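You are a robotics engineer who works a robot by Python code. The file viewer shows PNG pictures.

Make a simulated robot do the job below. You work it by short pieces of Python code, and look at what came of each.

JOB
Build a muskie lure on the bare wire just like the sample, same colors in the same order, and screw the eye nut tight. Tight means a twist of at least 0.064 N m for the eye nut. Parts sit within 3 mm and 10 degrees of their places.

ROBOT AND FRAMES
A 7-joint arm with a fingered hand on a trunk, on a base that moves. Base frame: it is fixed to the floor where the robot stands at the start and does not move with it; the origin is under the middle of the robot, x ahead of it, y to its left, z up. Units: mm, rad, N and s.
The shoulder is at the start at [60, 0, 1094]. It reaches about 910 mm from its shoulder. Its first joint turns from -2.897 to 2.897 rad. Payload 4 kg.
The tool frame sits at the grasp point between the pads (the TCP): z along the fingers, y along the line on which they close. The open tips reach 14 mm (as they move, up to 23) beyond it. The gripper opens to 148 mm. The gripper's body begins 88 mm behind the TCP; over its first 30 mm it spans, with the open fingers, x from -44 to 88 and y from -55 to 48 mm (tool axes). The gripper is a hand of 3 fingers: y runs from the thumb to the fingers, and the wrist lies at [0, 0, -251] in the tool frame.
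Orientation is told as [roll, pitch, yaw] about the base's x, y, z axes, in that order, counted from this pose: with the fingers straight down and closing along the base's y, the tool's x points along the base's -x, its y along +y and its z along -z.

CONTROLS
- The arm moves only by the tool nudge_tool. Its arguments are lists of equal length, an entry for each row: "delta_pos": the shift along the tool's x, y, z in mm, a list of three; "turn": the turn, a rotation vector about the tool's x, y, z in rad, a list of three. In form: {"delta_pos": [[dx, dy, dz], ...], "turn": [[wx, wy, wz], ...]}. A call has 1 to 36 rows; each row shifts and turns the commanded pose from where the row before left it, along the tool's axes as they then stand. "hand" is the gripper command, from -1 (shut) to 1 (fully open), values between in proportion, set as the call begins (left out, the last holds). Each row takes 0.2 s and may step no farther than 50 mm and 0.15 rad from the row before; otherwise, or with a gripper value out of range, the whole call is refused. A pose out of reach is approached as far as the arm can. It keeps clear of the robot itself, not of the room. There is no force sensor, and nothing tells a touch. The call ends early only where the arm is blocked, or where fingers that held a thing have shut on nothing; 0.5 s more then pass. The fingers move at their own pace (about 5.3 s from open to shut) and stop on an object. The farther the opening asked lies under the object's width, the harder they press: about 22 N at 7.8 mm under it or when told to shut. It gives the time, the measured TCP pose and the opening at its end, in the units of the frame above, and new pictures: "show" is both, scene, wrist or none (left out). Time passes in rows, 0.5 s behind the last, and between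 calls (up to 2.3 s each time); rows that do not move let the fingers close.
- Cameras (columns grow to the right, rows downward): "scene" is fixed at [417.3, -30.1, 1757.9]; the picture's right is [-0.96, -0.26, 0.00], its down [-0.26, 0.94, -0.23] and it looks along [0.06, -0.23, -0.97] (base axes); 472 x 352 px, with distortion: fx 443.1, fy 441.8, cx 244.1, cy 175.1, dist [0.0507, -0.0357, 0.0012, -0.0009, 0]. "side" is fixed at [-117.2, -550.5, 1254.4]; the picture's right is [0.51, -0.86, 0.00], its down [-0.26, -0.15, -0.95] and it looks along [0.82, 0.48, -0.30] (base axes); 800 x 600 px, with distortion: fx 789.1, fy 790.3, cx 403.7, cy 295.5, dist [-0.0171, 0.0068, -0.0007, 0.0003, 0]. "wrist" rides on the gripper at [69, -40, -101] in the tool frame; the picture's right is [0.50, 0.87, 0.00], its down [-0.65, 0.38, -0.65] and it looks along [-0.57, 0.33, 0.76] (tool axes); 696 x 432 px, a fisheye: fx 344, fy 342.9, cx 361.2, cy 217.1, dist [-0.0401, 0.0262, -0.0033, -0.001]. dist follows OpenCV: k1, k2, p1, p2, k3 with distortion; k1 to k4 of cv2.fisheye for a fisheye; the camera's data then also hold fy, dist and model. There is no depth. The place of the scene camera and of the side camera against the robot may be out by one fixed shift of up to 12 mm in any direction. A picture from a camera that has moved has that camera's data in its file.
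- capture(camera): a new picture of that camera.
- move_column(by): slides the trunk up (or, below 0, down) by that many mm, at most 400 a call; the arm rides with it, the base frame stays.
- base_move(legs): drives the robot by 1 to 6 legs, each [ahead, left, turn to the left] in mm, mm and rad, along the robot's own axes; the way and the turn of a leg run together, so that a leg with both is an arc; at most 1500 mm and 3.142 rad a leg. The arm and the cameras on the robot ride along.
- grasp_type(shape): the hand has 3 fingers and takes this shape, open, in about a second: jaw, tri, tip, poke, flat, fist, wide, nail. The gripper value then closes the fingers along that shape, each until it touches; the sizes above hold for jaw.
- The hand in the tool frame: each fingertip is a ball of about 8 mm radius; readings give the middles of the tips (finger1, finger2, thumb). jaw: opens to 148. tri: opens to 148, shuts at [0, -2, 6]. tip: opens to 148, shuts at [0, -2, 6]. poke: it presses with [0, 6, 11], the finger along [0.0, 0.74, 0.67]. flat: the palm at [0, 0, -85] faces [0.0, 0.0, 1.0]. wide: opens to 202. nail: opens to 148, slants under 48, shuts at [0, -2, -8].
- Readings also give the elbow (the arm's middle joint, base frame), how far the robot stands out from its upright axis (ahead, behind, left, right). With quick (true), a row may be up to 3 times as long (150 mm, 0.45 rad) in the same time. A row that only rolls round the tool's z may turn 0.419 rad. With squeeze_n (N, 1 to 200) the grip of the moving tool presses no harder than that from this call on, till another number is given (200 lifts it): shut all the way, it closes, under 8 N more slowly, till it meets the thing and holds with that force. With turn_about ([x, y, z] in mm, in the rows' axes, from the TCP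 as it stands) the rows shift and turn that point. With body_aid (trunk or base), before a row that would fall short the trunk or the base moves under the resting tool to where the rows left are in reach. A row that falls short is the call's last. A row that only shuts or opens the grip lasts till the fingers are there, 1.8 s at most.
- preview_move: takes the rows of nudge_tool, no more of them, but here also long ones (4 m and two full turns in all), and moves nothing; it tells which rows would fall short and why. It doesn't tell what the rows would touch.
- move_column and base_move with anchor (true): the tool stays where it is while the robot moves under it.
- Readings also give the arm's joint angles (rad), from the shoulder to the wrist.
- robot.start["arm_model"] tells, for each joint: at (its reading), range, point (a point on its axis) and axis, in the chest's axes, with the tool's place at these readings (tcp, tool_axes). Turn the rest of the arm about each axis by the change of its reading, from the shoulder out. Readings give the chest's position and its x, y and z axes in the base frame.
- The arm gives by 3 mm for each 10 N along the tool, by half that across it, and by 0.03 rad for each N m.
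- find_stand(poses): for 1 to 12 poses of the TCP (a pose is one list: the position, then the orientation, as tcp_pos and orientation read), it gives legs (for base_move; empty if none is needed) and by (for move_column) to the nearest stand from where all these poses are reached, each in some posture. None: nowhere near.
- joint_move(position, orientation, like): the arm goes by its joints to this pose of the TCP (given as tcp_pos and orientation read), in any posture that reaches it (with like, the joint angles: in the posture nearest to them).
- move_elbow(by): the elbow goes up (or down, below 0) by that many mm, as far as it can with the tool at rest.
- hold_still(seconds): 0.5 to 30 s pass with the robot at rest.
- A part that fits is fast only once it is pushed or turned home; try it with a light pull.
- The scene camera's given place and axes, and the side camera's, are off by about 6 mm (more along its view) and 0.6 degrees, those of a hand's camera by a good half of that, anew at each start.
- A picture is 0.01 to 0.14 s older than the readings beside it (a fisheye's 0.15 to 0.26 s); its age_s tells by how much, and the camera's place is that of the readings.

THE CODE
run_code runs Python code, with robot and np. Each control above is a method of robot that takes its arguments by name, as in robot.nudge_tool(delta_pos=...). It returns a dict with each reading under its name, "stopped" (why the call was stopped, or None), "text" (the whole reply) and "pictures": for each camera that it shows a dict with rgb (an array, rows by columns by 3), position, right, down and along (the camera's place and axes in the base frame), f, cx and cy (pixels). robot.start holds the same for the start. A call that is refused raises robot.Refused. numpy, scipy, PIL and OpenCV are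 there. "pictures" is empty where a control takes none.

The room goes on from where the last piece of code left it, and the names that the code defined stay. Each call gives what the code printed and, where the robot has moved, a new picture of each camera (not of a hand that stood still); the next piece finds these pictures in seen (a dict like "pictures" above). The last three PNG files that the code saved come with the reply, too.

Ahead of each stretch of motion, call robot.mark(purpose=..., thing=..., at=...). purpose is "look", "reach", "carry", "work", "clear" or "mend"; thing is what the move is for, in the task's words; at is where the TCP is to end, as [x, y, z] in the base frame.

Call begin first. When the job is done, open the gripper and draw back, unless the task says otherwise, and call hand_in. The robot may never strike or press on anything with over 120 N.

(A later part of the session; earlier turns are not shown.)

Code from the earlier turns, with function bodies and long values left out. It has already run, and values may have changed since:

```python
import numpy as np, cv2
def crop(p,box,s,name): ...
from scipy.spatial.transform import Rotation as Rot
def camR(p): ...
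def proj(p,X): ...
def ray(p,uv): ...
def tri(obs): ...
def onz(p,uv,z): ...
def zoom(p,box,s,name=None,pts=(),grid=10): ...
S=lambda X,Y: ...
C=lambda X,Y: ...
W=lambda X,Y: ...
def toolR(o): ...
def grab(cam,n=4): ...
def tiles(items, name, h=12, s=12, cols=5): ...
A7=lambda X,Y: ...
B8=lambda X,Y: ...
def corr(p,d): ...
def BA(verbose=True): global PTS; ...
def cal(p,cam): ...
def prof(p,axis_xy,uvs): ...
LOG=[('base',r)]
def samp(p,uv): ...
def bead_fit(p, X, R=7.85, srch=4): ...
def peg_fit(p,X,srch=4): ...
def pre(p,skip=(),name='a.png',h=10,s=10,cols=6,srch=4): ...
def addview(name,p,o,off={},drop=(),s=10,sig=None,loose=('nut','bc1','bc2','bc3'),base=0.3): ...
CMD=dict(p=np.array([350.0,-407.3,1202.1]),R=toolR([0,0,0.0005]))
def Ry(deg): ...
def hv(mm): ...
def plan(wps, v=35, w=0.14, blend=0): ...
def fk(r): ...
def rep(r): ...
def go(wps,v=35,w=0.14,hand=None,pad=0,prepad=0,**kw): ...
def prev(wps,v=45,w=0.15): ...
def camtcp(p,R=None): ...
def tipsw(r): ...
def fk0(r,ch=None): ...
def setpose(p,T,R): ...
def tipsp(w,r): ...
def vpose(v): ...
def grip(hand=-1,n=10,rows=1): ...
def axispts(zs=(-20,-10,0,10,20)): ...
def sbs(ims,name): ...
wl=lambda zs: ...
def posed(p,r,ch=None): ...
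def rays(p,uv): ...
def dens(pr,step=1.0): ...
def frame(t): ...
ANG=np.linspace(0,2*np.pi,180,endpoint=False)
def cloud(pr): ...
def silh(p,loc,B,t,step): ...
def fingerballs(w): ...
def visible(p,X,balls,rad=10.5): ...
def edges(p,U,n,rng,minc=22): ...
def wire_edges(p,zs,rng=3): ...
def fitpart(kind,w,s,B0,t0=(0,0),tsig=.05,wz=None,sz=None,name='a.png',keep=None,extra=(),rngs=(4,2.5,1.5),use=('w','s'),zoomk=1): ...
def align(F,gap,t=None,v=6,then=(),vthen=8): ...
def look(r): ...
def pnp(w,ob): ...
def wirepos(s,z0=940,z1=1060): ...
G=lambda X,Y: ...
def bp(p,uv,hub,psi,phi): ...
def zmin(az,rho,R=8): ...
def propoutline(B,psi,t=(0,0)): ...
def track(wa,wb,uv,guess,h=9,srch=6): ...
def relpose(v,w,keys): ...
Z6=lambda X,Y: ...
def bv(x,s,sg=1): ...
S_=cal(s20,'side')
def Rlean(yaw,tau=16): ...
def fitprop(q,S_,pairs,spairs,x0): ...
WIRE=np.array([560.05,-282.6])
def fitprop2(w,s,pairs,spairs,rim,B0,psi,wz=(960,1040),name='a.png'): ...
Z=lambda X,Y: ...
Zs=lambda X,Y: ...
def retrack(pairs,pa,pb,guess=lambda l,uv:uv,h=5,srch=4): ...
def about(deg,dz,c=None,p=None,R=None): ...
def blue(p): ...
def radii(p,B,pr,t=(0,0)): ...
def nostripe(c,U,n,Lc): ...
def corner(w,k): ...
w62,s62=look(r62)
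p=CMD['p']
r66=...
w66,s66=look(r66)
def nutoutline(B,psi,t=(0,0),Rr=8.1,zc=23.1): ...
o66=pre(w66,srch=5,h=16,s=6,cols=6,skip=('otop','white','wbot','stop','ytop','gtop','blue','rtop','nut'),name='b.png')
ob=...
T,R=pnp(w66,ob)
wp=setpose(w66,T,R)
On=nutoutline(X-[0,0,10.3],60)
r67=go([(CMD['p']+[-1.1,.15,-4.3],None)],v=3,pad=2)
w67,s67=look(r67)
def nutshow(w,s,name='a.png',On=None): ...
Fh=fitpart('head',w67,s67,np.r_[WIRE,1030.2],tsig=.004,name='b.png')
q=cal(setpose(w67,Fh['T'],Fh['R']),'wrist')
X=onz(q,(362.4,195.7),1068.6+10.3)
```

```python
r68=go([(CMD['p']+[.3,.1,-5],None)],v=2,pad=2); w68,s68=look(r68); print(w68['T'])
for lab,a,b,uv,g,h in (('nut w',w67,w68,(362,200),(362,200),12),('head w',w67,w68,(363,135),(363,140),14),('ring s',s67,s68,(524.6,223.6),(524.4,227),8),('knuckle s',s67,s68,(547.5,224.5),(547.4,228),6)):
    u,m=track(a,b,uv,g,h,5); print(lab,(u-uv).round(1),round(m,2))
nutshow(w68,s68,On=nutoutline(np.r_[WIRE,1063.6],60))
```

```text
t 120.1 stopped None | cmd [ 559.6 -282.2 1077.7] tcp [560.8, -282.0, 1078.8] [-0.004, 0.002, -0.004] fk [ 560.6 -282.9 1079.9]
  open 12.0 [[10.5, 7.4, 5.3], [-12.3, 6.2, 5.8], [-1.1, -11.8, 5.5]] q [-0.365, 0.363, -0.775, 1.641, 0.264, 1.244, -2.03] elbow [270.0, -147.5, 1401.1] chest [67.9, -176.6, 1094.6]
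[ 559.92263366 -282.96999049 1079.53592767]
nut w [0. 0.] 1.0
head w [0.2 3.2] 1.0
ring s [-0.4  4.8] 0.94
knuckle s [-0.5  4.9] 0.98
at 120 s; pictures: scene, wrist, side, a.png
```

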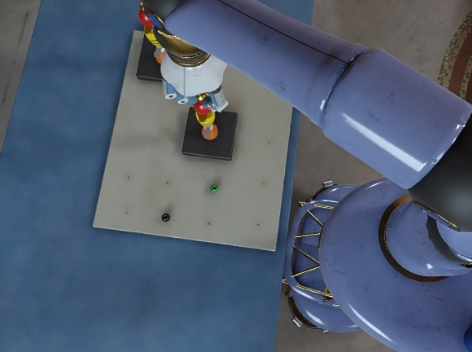

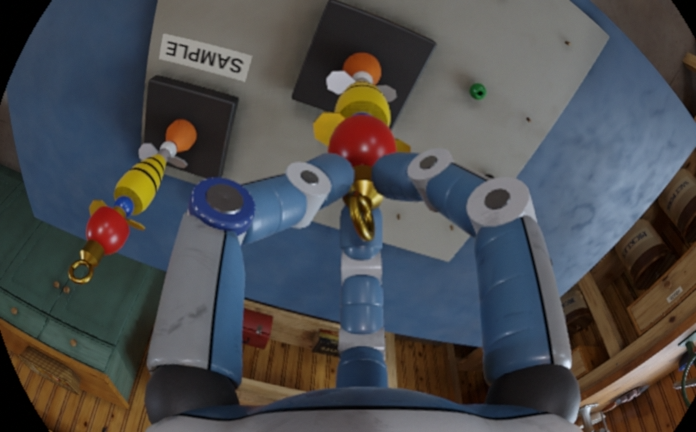

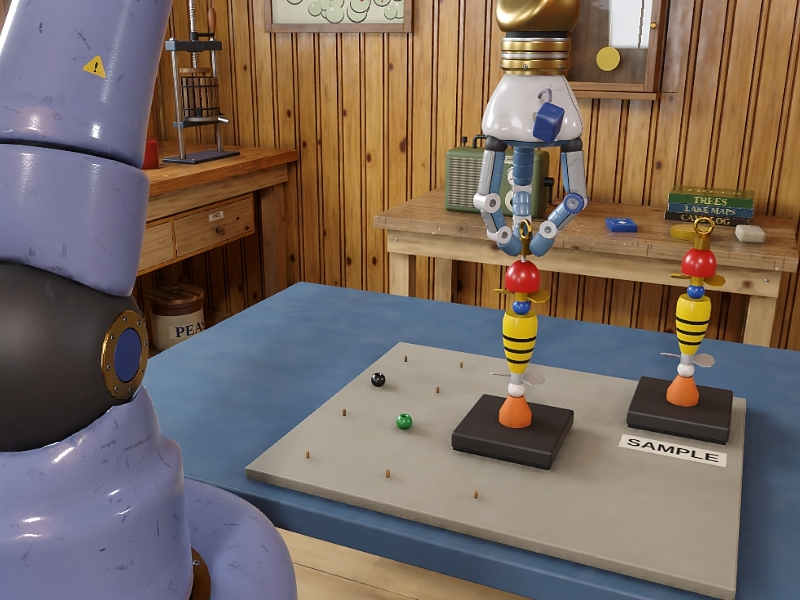

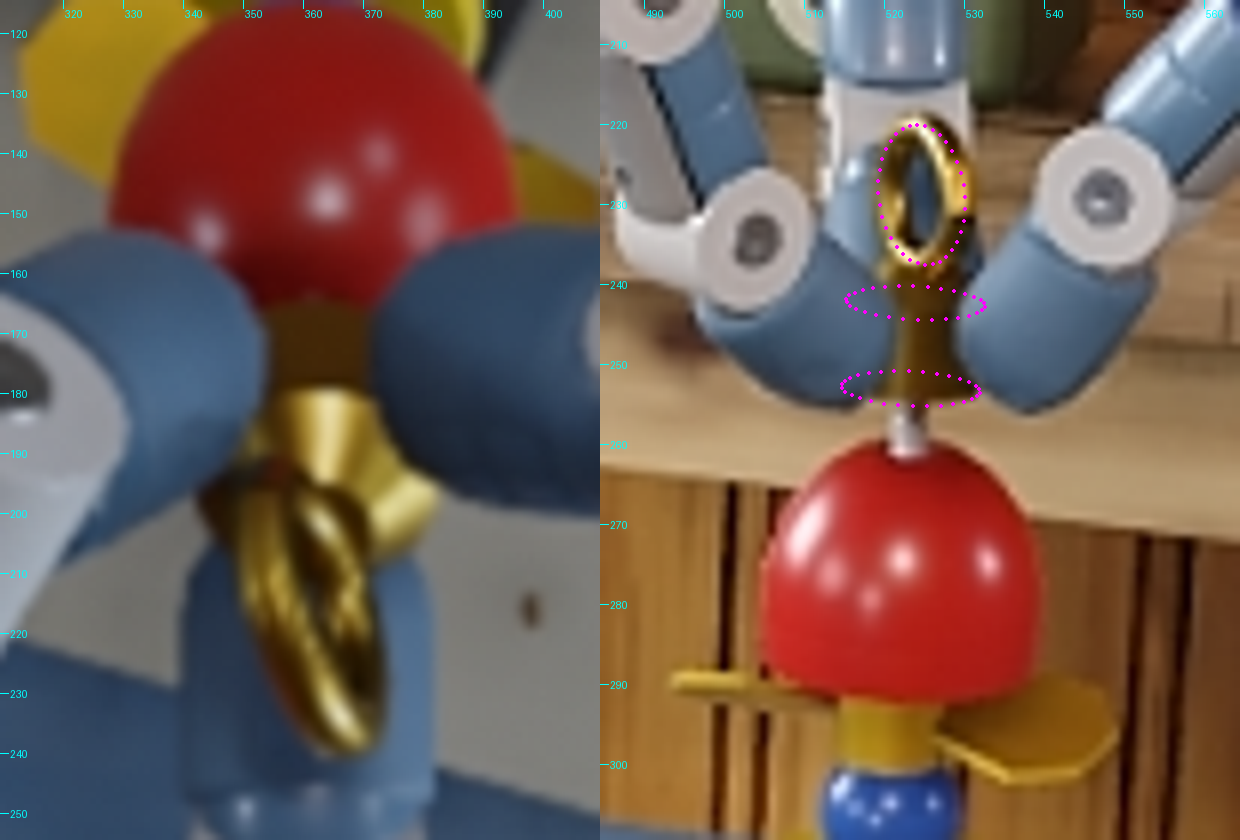

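```python
r69=go([(CMD['p']+[-.1,0,-3.2],None)],v=2,pad=2); w69,s69=look(r69); print(w69['T'])
for lab,a,b,uv,g,h in (('nut w',w68,w69,(362,200),(362,200),12),('head w',w68,w69,(363,138),(363,140),14),('ring s',s68,s69,(524.2,228.4),(524,230),8),('knuckle s',s68,s69,(547,229.4),(547,231),6)):
    u,m=track(a,b,uv,g,h,5); print(lab,(u-uv).round(1),round(m,2))
nutshow(w69,s69,On=nutoutline(np.r_[WIRE,1060.8],60))
```

```text
t 121.0 stopped None | cmd [ 559.5 -282.2 1074.5] tcp [560.1, -282.4, 1074.7] [-0.004, 0.002, -0.004] fk [ 560.6 -283.3 1075.9]
  open 12.0 [[10.5, 7.4, 5.3], [-12.3, 6.2, 5.8], [-1.1, -11.8, 5.5]] q [-0.389, 0.377, -0.81, 1.649, 0.283, 1.237, -2.046] elbow [274.4, -144.2, 1402.1] chest [67.9, -176.6, 1094.9]
[ 559.9960584  -283.39570795 1075.60897348]
nut w [0.  0.2] 0.99
head w [-0.2  3.8] 0.99
ring s [-0.6  3.8] 0.95
knuckle s [-0.4  4.2] 0.98
at 121 s; pictures: scene, wrist, side, a.png
```

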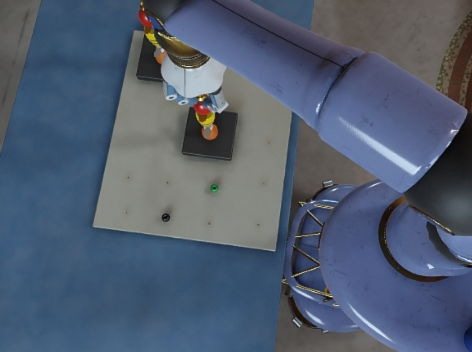

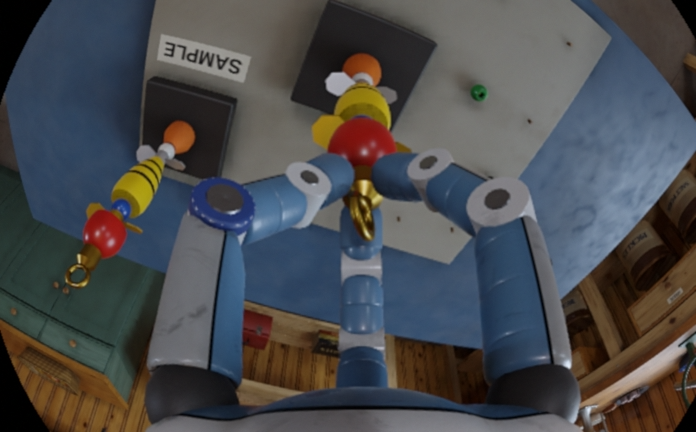

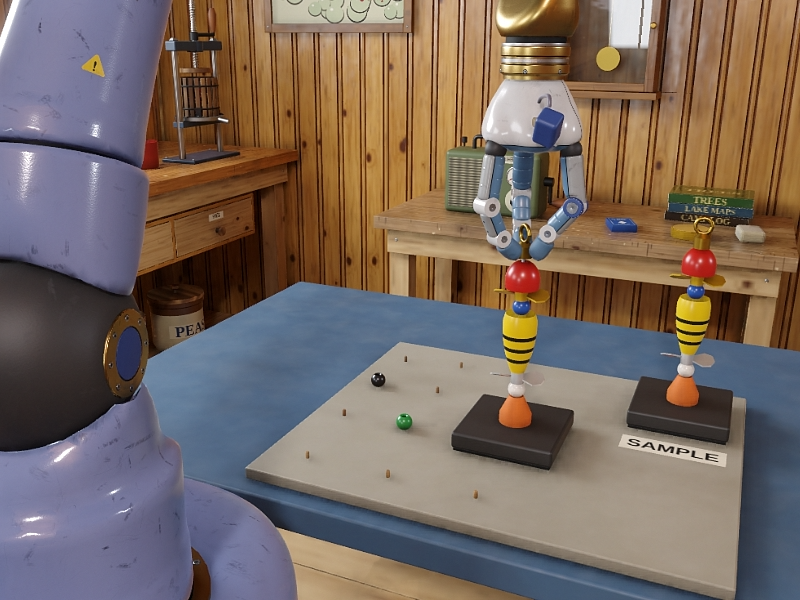

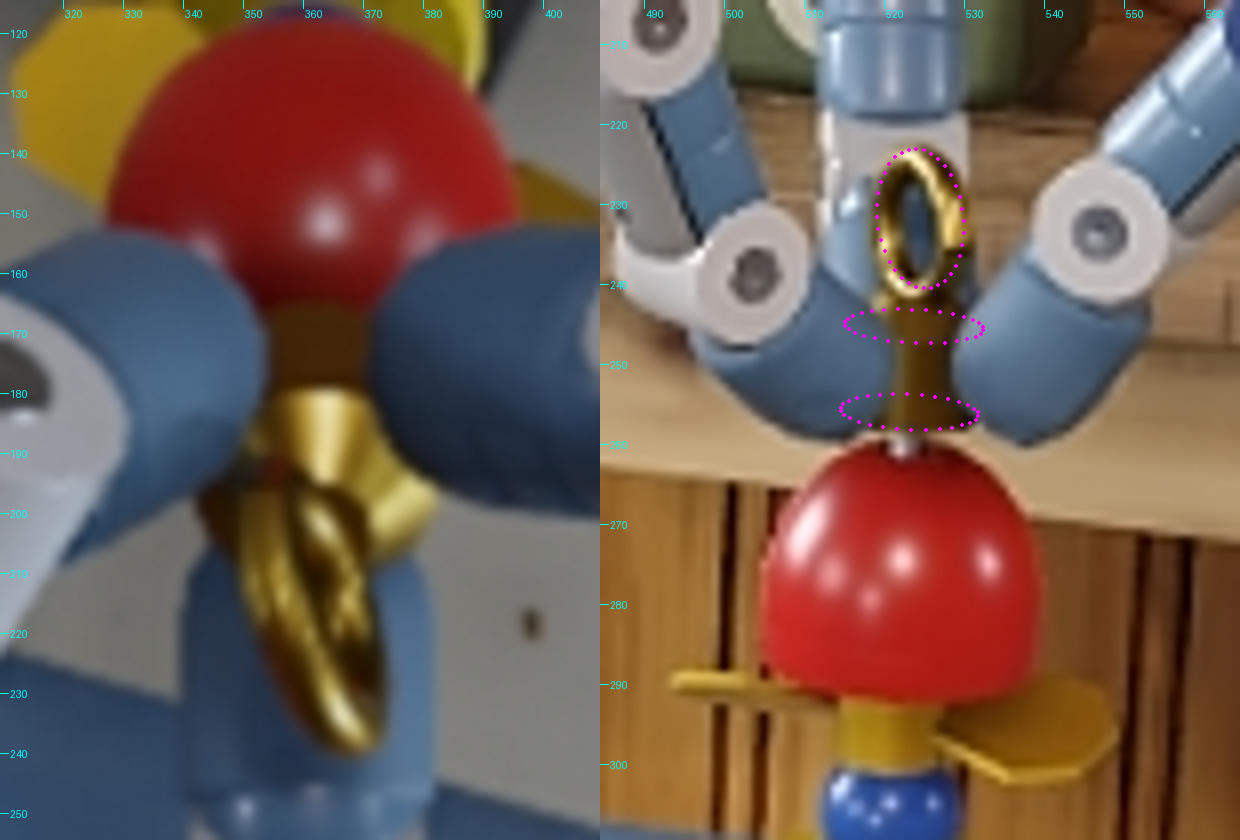

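```python
robot.mark(purpose='work',thing='eye nut',at=[560,-283,1073])
r70=go([(CMD['p']+[0,0,-2],None)],v=2,pad=2); w70,s70=look(r70); print(w70['T'])
for lab,a,b,uv,g,h in (('nut w',w69,w70,(362,200),(362,200),12),('head w',w69,w70,(363,140),(363,141),14),('ring s',s69,s70,(523.6,232.2),(523.6,233),8),('knuckle s',s69,s70,(546.6,233.6),(546.6,234),6)):
    u,m=track(a,b,uv,g,h,5); print(lab,(u-uv).round(1),round(m,2))
nutshow(w70,s70,On=nutoutline(np.r_[WIRE,1059],60))
```

```text
t 121.7 stopped None | cmd [ 559.5 -282.2 1072.5] tcp [561.5, -282.3, 1074.1] [-0.004, 0.0, -0.004] fk [ 560.6 -282.7 1075.4]
  open 11.9 [[10.5, 7.4, 5.3], [-12.3, 6.2, 5.8], [-1.1, -11.8, 5.5]] q [-0.389, 0.377, -0.808, 1.651, 0.283, 1.234, -2.046] elbow [274.4, -144.2, 1402.1] chest [67.7, -176.5, 1095.0]
[ 560.25058108 -282.95740388 1074.68374851]
nut w [0.2 1.2] 0.96
head w [0.2 0.6] 1.0
ring s [0. 0.] 0.99
knuckle s [-0.2  0.6] 0.98
at 122 s; pictures: scene, wrist, side, a.png
```

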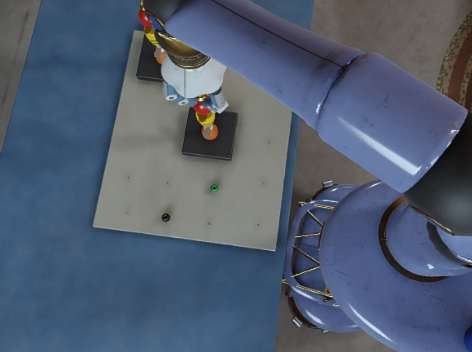

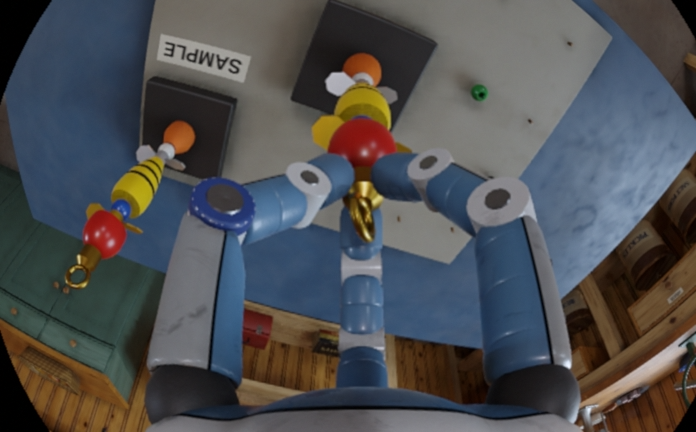

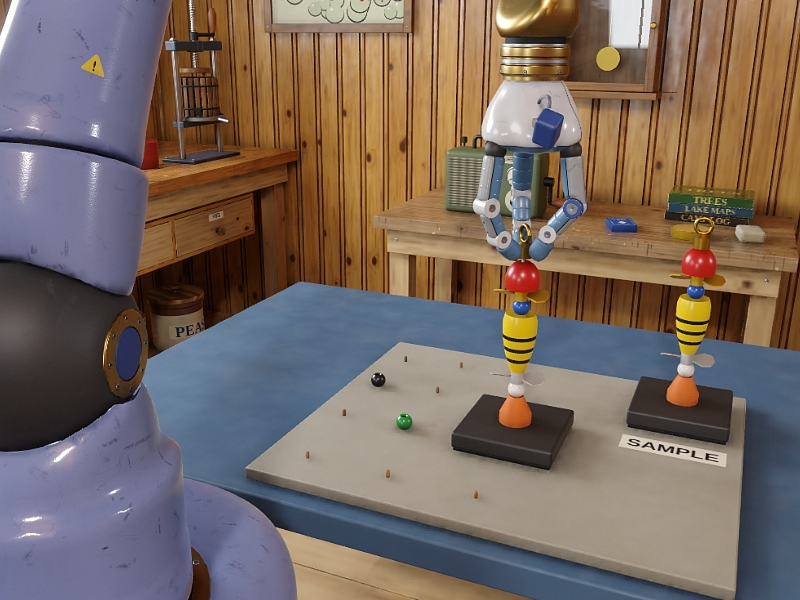

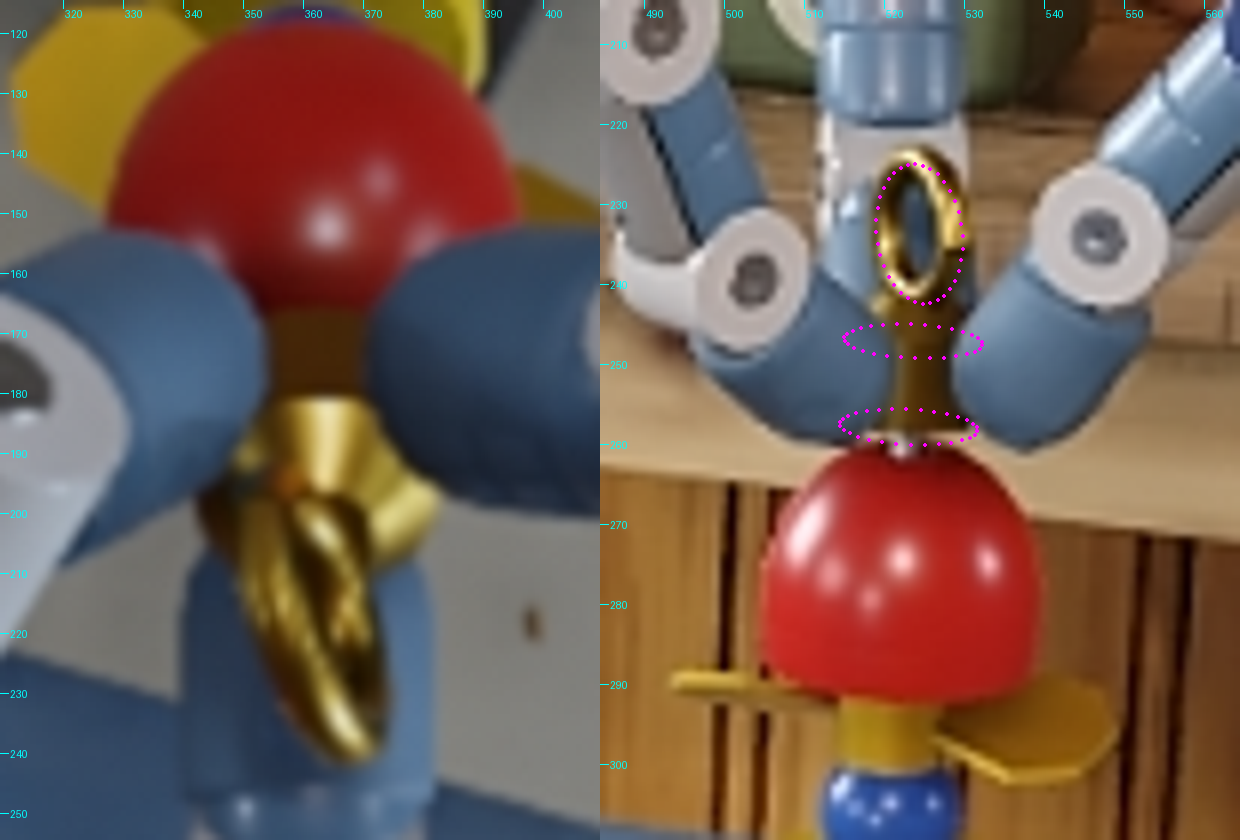

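```python
def roll(deg,dz=0,ab=(0,0),w=.3,pad=0,prepad=0,**kw):
    # deg>0: clockwise seen from above; dz>0: down; ab: axis in the tool frame
    a=np.radians(deg); n=int(np.ceil(abs(a)/w)); wt=np.r_[.5,np.ones(n-1),.5] if n>=2 else np.ones(1); wt/=wt.sum()
    dp=[[0,0,0]]*prepad+[[0,0,float(dz*k)] for k in wt]+[[0,0,0]]*pad; tu=[[0,0,0]]*prepad+[[0,0,float(a*k)] for k in wt]+[[0,0,0]]*pad
    A=np.array([ab[0],ab[1],0.])
    if np.any(A): kw['turn_about']=A.tolist()
    r=robot.nudge_tool(delta_pos=dp,turn=tu,**kw)
    c=CMD['p']+CMD['R']@(A+[0,0,dz]); CMD['R']=CMD['R']@Rot.from_euler('z',a).as_matrix(); CMD['p']=c-CMD['R']@A
    r['cmd']=(CMD['p'].copy(),CMD['R'].copy()); LOG.append(('roll',r)); rep(r)
    if r['stopped']: print(r['text'])
    return r
def standmoved(s):
    out=[]
    for uv in ((452,434),(550,455),(572,411),(549,467)):
        u,m=track(s62,s,uv,uv,6,6); out.append(((u-uv).round(1).tolist(),round(m,2)))
    print('stand',out)
AB=(-1.0,1.3)
try: r71=roll(120,.4,AB,w=.25,pad=1)
except robot.Refused as e:
    print(e); r71=roll(120,.4,AB,w=.145,pad=1)
w71,s71=look(r71); print(w71['T']); standmoved(s71)
u,m=track(w70,w71,(362,201),(362,201),12,5); print('nut w',(u-(362,201)).round(1),m)
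nutshow(w71,s71,On=nutoutline(np.r_[WIRE,1060.3],60-120))
```

```text
t 124.2 stopped None | cmd [ 559.9 -279.4 1072.1] tcp [560.2, -279.3, 1073.6] [0.002, -0.003, -2.096] fk [ 560.5 -280.2 1074.6]
  open 13.6 [[10.5, 7.4, 5.3], [-12.1, 6.8, 4.7], [0.1, -12.5, 5.1]] q [-0.654, 0.574, -1.26, 1.655, 0.559, 1.33, -0.171] elbow [301.4, -87.1, 1369.5] chest [67.9, -176.8, 1094.8]
[ 559.5592572  -280.33333261 1074.12332664]
stand [([0.0, 0.0], 1.0), ([0.0, 0.0], 0.98), ([0.0, 0.0], 1.0), ([0.0, 0.0], 1.0)]
nut w [ 0.2 -5. ] 0.310005247592926
at 124 s; pictures: scene, wrist, side, a.png
```

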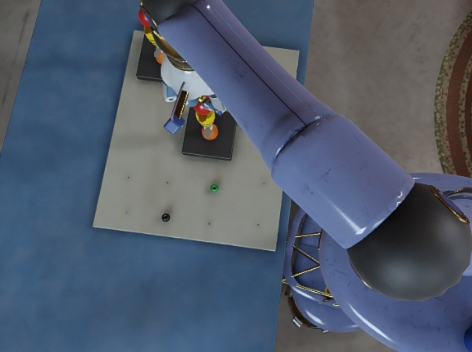

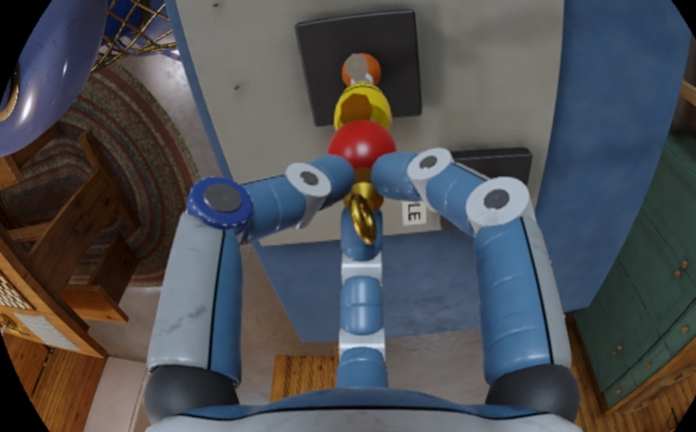

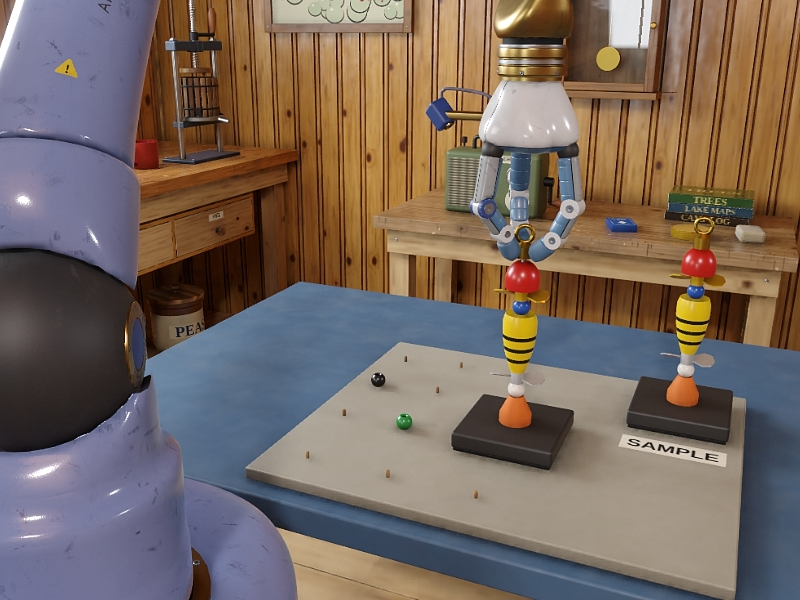

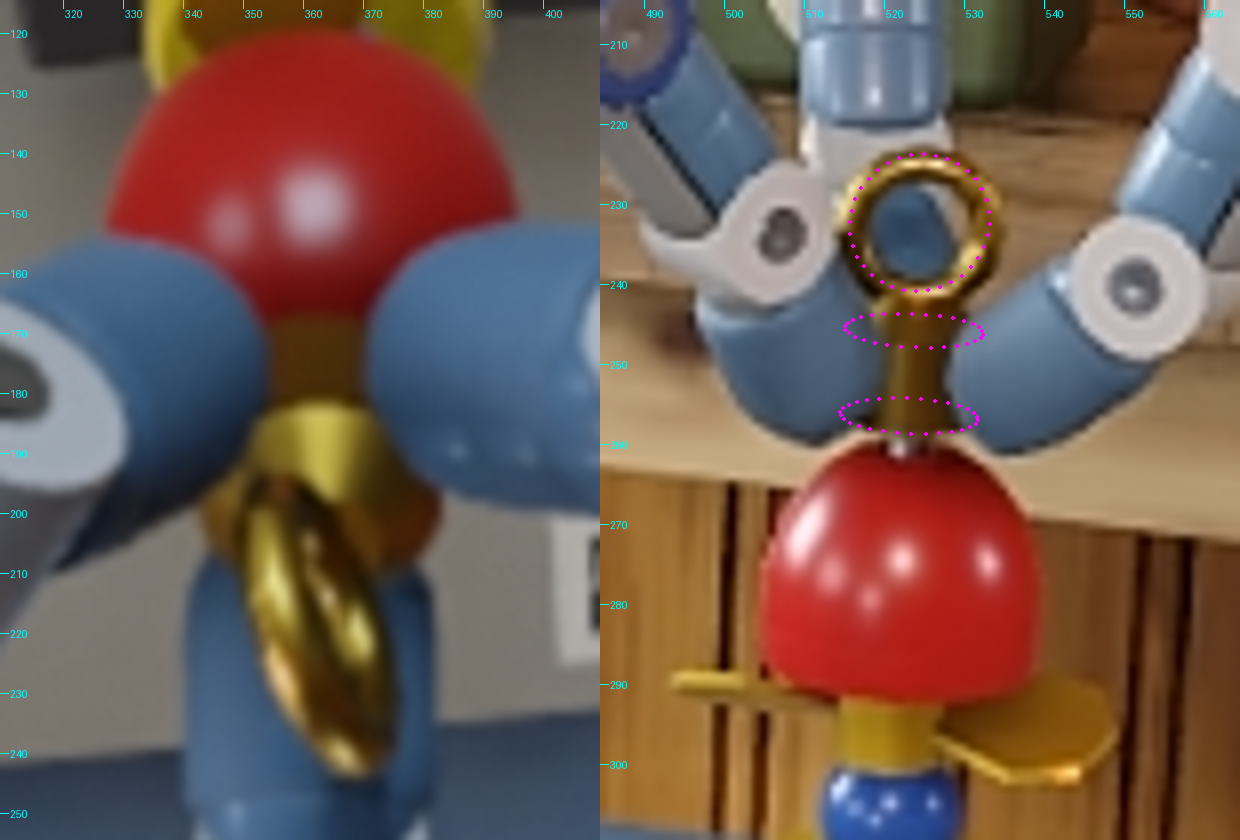

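```python
def nutbottom(s):
    vs=np.arange(250,266,.1); out=[]
    for u in (522.0,526.5):
        I=samp(s,np.c_[np.full(len(vs),u),vs]).mean(1); g=I[10:]-I[:-10]; i=g.argmax(); out.append(round(float(vs[i+5]),2))
    return out
print([nutbottom(s) for s in (s68,s69,s70,s71)])
r72=roll(170,.3,AB,w=.3,pad=1); w72,s72=look(r72); print(w72['T']); standmoved(s72); print(nutbottom(s72))
nutshow(w72,s72,On=nutoutline(np.r_[WIRE,1060.3],60-290))
```

```text
[[256.5, 254.5], [258.5, 258.5], [258.5, 258.5], [259.5, 258.5]]
t 126.9 stopped None | cmd [ 561.4 -282.3 1071.8] tcp [561.4, -282.1, 1073.7] [0.003, -0.003, 1.217] fk [ 562.1 -282.8 1074.6]
  open 13.3 [[11.8, 7.0, 5.5], [-12.1, 6.8, 4.7], [0.1, -12.5, 5.1]] q [-0.672, 1.08, -1.778, 1.644, 1.061, 1.721, 2.431] elbow [379.4, -19.5, 1257.4] chest [68.1, -176.6, 1094.8]
[ 560.95639265 -282.96841922 1074.25027945]
stand [([0.0, 0.0], 1.0), ([0.0, 0.0], 0.99), ([0.0, 0.0], 1.0), ([0.0, 0.0], 1.0)]
[263.5, 252.5]
at 127 s; pictures: scene, wrist, side, a.png
```

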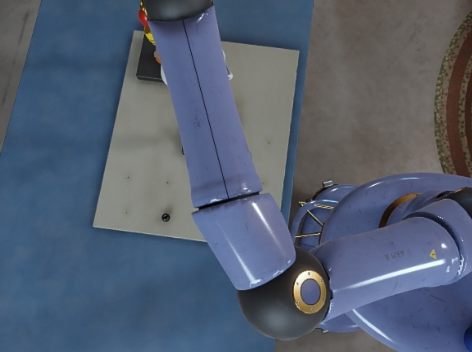

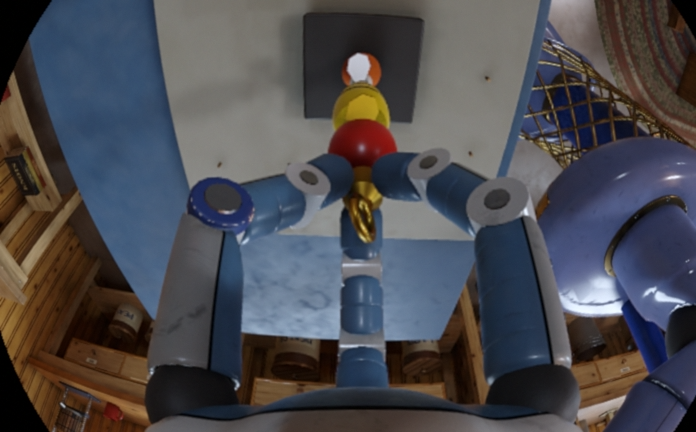

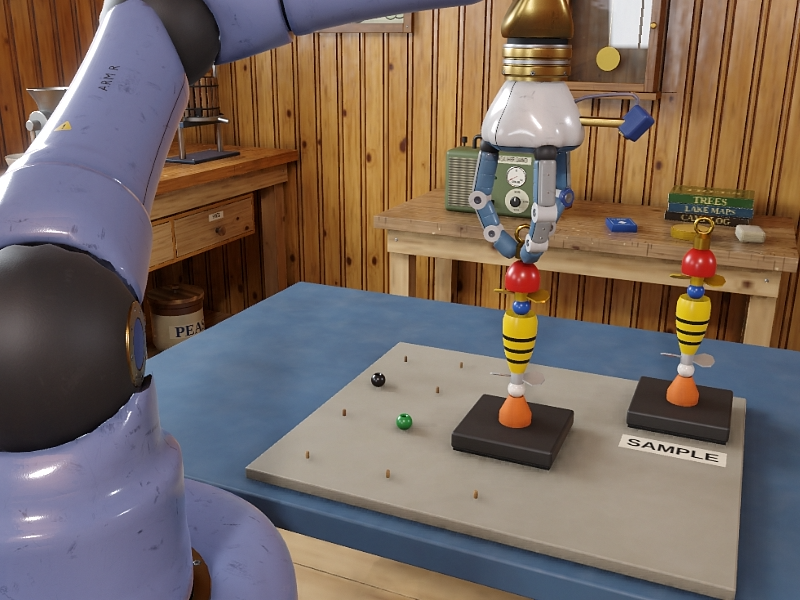

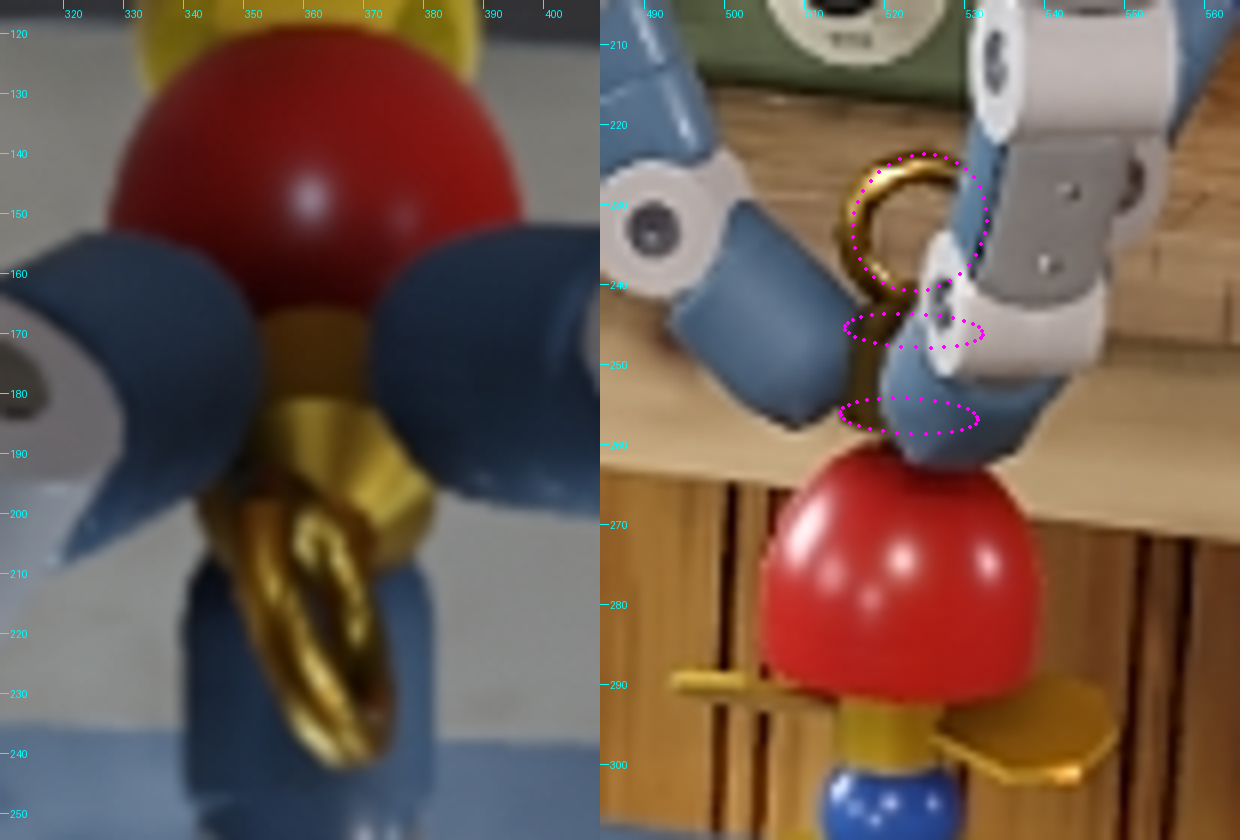

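```python
r73=roll(-300,-1.5,AB,w=.4,prepad=2,pad=1,hand=hv(26)); w73,s73=look(r73); print(w73['T']); standmoved(s73); print(nutbottom(s73))
nutshow(w73,s73,On=nutoutline(np.r_[WIRE,1060.3],130))
sbs([zoom(s,(505,215,543,275),12) for s in (s70,s71,s73)],'b.png')
```

```text
t 131.6 stopped None | cmd [ 559.7 -282.4 1073.3] tcp [559.3, -284.3, 1075.1] [0.0, 0.0, 0.177] fk [ 560.3 -282.5 1075.2]
  open 26.7 [[18.6, 10.9, 6.5], [-17.9, 10.6, 4.9], [-0.3, -21.4, 6.2]] q [-0.363, 0.368, -0.773, 1.649, 0.269, 1.236, -2.217] elbow [272.4, -150.7, 1398.9] chest [67.9, -176.7, 1094.4]
[ 559.38295978 -282.95870092 1075.12267498]
stand [([0.0, 0.0], 1.0), ([0.0, 0.0], 0.99), ([0.0, 0.0], 1.0), ([0.0, 0.0], 1.0)]
[259.5, 258.5]
at 132 s; pictures: scene, wrist, side, a.png, b.png
```

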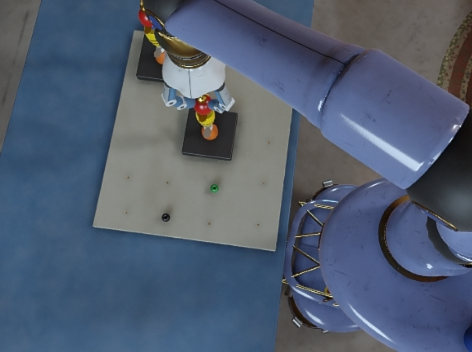

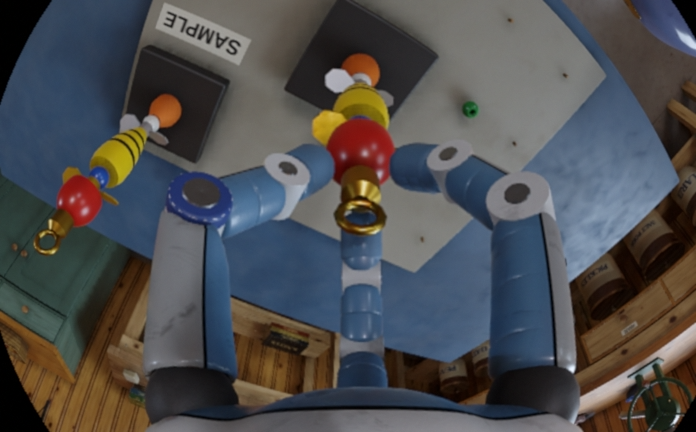

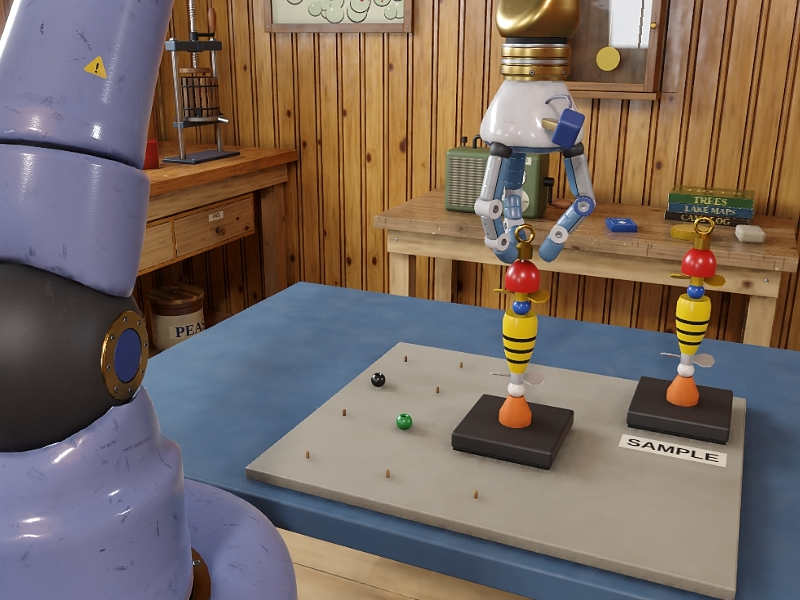

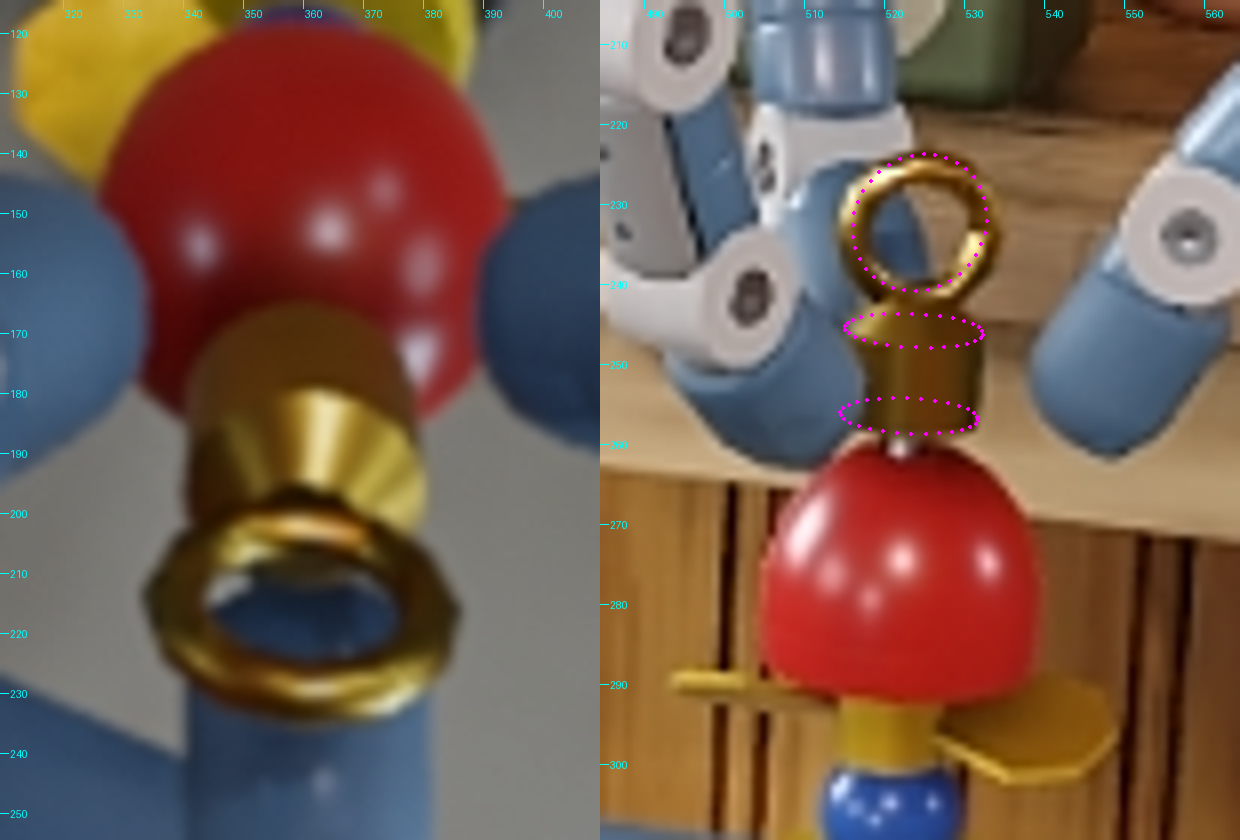

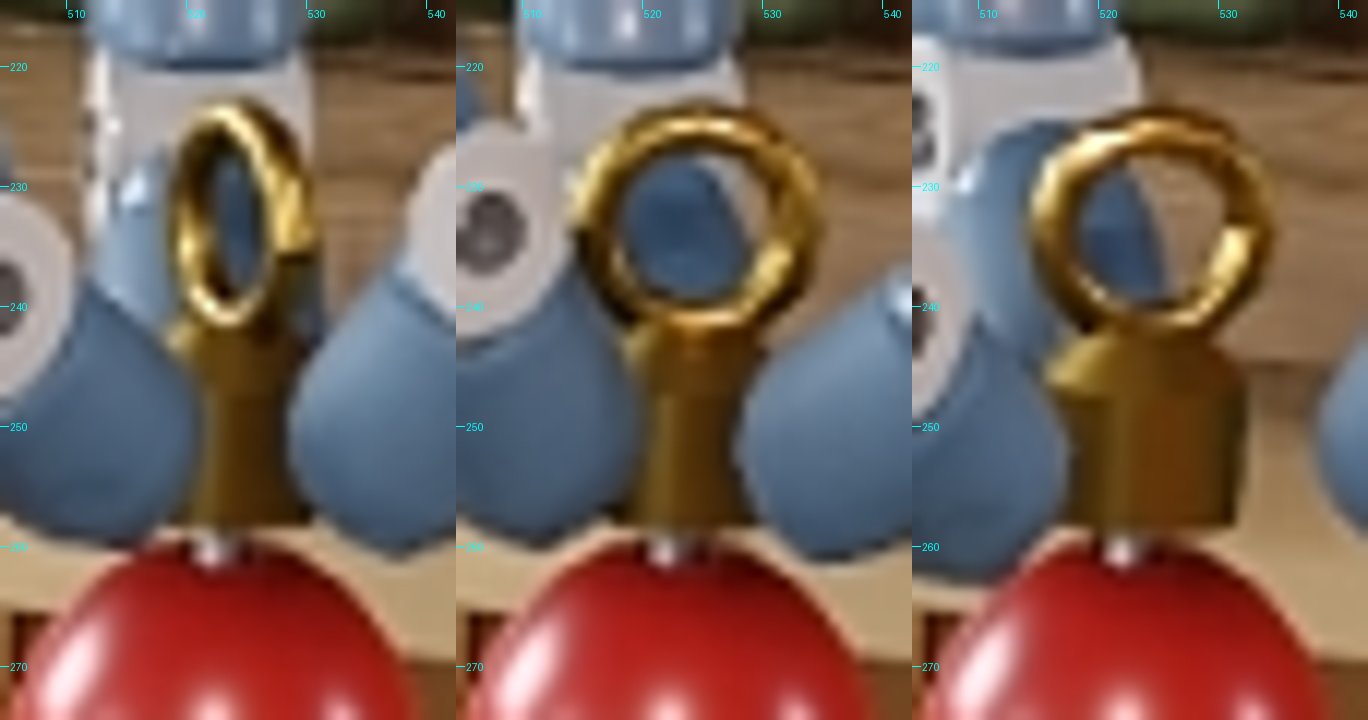

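```python
def ringtop(s):
    vs=np.arange(220,233,.05); I=np.mean([samp(s,np.c_[np.full(len(vs),u),vs]) for u in (523.8,524.5,525.2)],0); y=I[:,0]+I[:,1]-2*I[:,2]; y=np.maximum(y-.5*(y.max()+max(y[:20].mean(),y[-20:].mean(),0)),0)
    return round(float((y*vs).sum()/y.sum()),2)
print([ringtop(s) for s in (s69,s70,s71,s72,s73)])
PSI=130
r74=grip(-1,7); w74,s74=look(r74)
AB=(-.5,.5)
r75=roll(300,1.3,AB,w=.33,pad=1); w75,s75=look(r75); standmoved(s75); print(ringtop(s74),ringtop(s75))
PSI-=300
sbs([zoom(w74,(320,145,400,255),5),zoom(w75,(320,145,400,255),5),zoom(s75,(495,210,555,290),9,pts=proj(S_,nutoutline(np.r_[WIRE,1059.2],PSI)))],'a.png')
```

```text
[225.03, 225.03, 224.94, 225.43, 225.74]
t 133.1 stopped None | cmd [ 559.7 -282.4 1073.3] tcp [559.6, -284.2, 1074.9] [-0.002, 0.001, 0.174] fk [ 560.3 -283.2 1075.3]
  open 10.7 [[12.5, 7.3, 5.9], [-13.5, 8.3, 6.5], [0.8, -12.0, 6.1]] q [-0.363, 0.368, -0.775, 1.649, 0.269, 1.236, -2.211] elbow [273.6, -149.2, 1399.1] chest [68.1, -176.6, 1094.4]
t 137.2 stopped None | cmd [ 560.4 -282.5 1072. ] tcp [560.7, -282.1, 1073.4] [0.001, -0.006, 1.222] fk [ 561.3 -282.  1072.7]
  open 12.1 [[11.4, 6.6, 4.7], [-12.3, 6.4, 5.9], [-0.5, -12.4, 6.0]] q [-0.674, 1.072, -1.773, 1.649, 1.058, 1.714, 2.429] elbow [377.7, -19.2, 1259.8] chest [67.8, -175.7, 1093.0]
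stand [([0.0, 0.0], 1.0), ([0.0, 0.0], 0.99), ([0.0, 0.0], 1.0), ([0.0, 0.0], 1.0)]
225.54 232.89
at 137 s; pictures: scene, wrist, side, a.png
```

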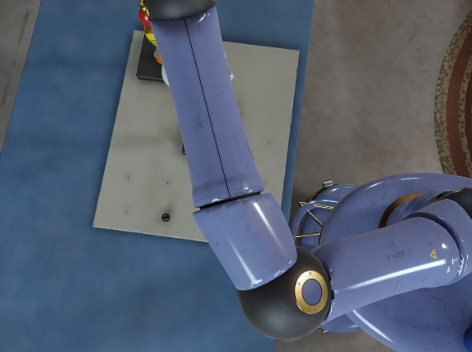

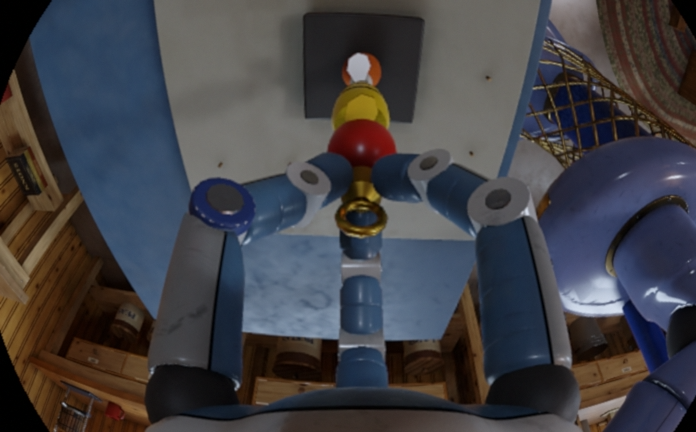

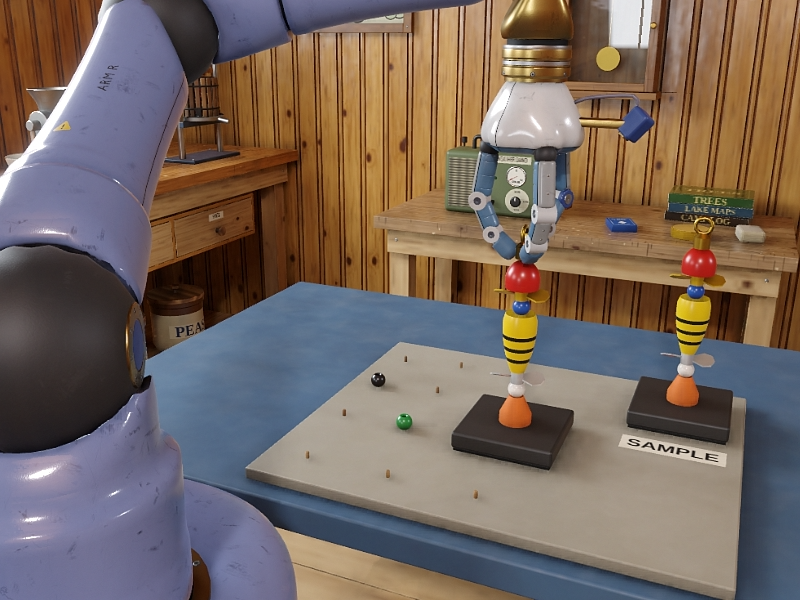

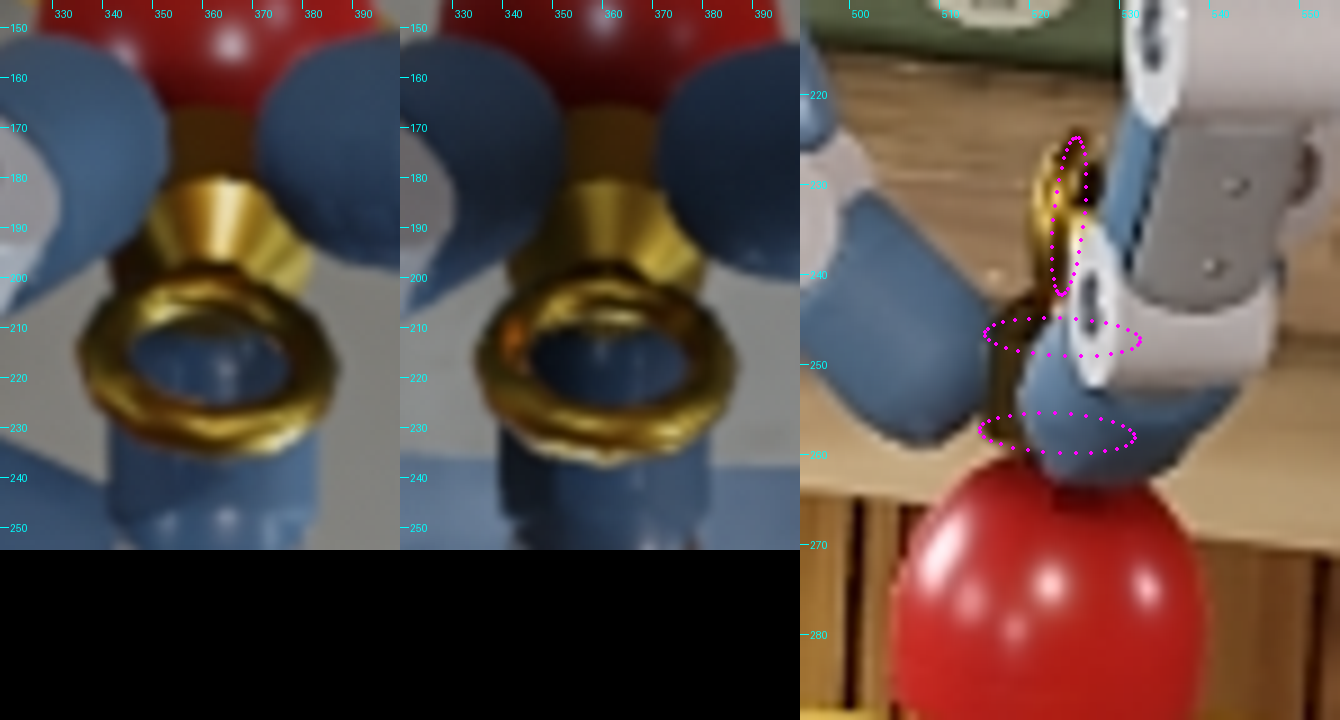

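```python
robot.mark(purpose='work',thing='eye nut',at=[560,-282.5,1073])
r=roll(-300,-0.7,AB,w=.4,prepad=2,pad=1,hand=hv(26))
w76,s76=look(r)
print(ringtop(s76)); standmoved(s76)
nutshow(w76,s76)
sbs([zoom(s76,(505,215,543,275),14),zoom(w76,(320,145,400,255),8)],'b.png')
```

```text
t 142.1 stopped None | cmd [ 559.7 -282.4 1072.7] tcp [560.0, -283.1, 1073.5] [0.004, 0.0, 0.175] fk [ 559.9 -282.6 1072.9]
  open 24.2 [[17.8, 9.9, 5.7], [-18.5, 9.9, 6.0], [0.4, -20.3, 6.3]] q [-0.346, 0.365, -0.754, 1.651, 0.265, 1.232, -2.213] elbow [273.1, -151.9, 1398.2] chest [67.6, -176.0, 1093.3]
232.89
stand [([0.0, 0.0], 1.0), ([0.0, 0.0], 1.0), ([0.0, 0.0], 1.0), ([0.0, 0.0], 1.0)]
at 142 s; pictures: scene, wrist, side, a.png, b.png
```

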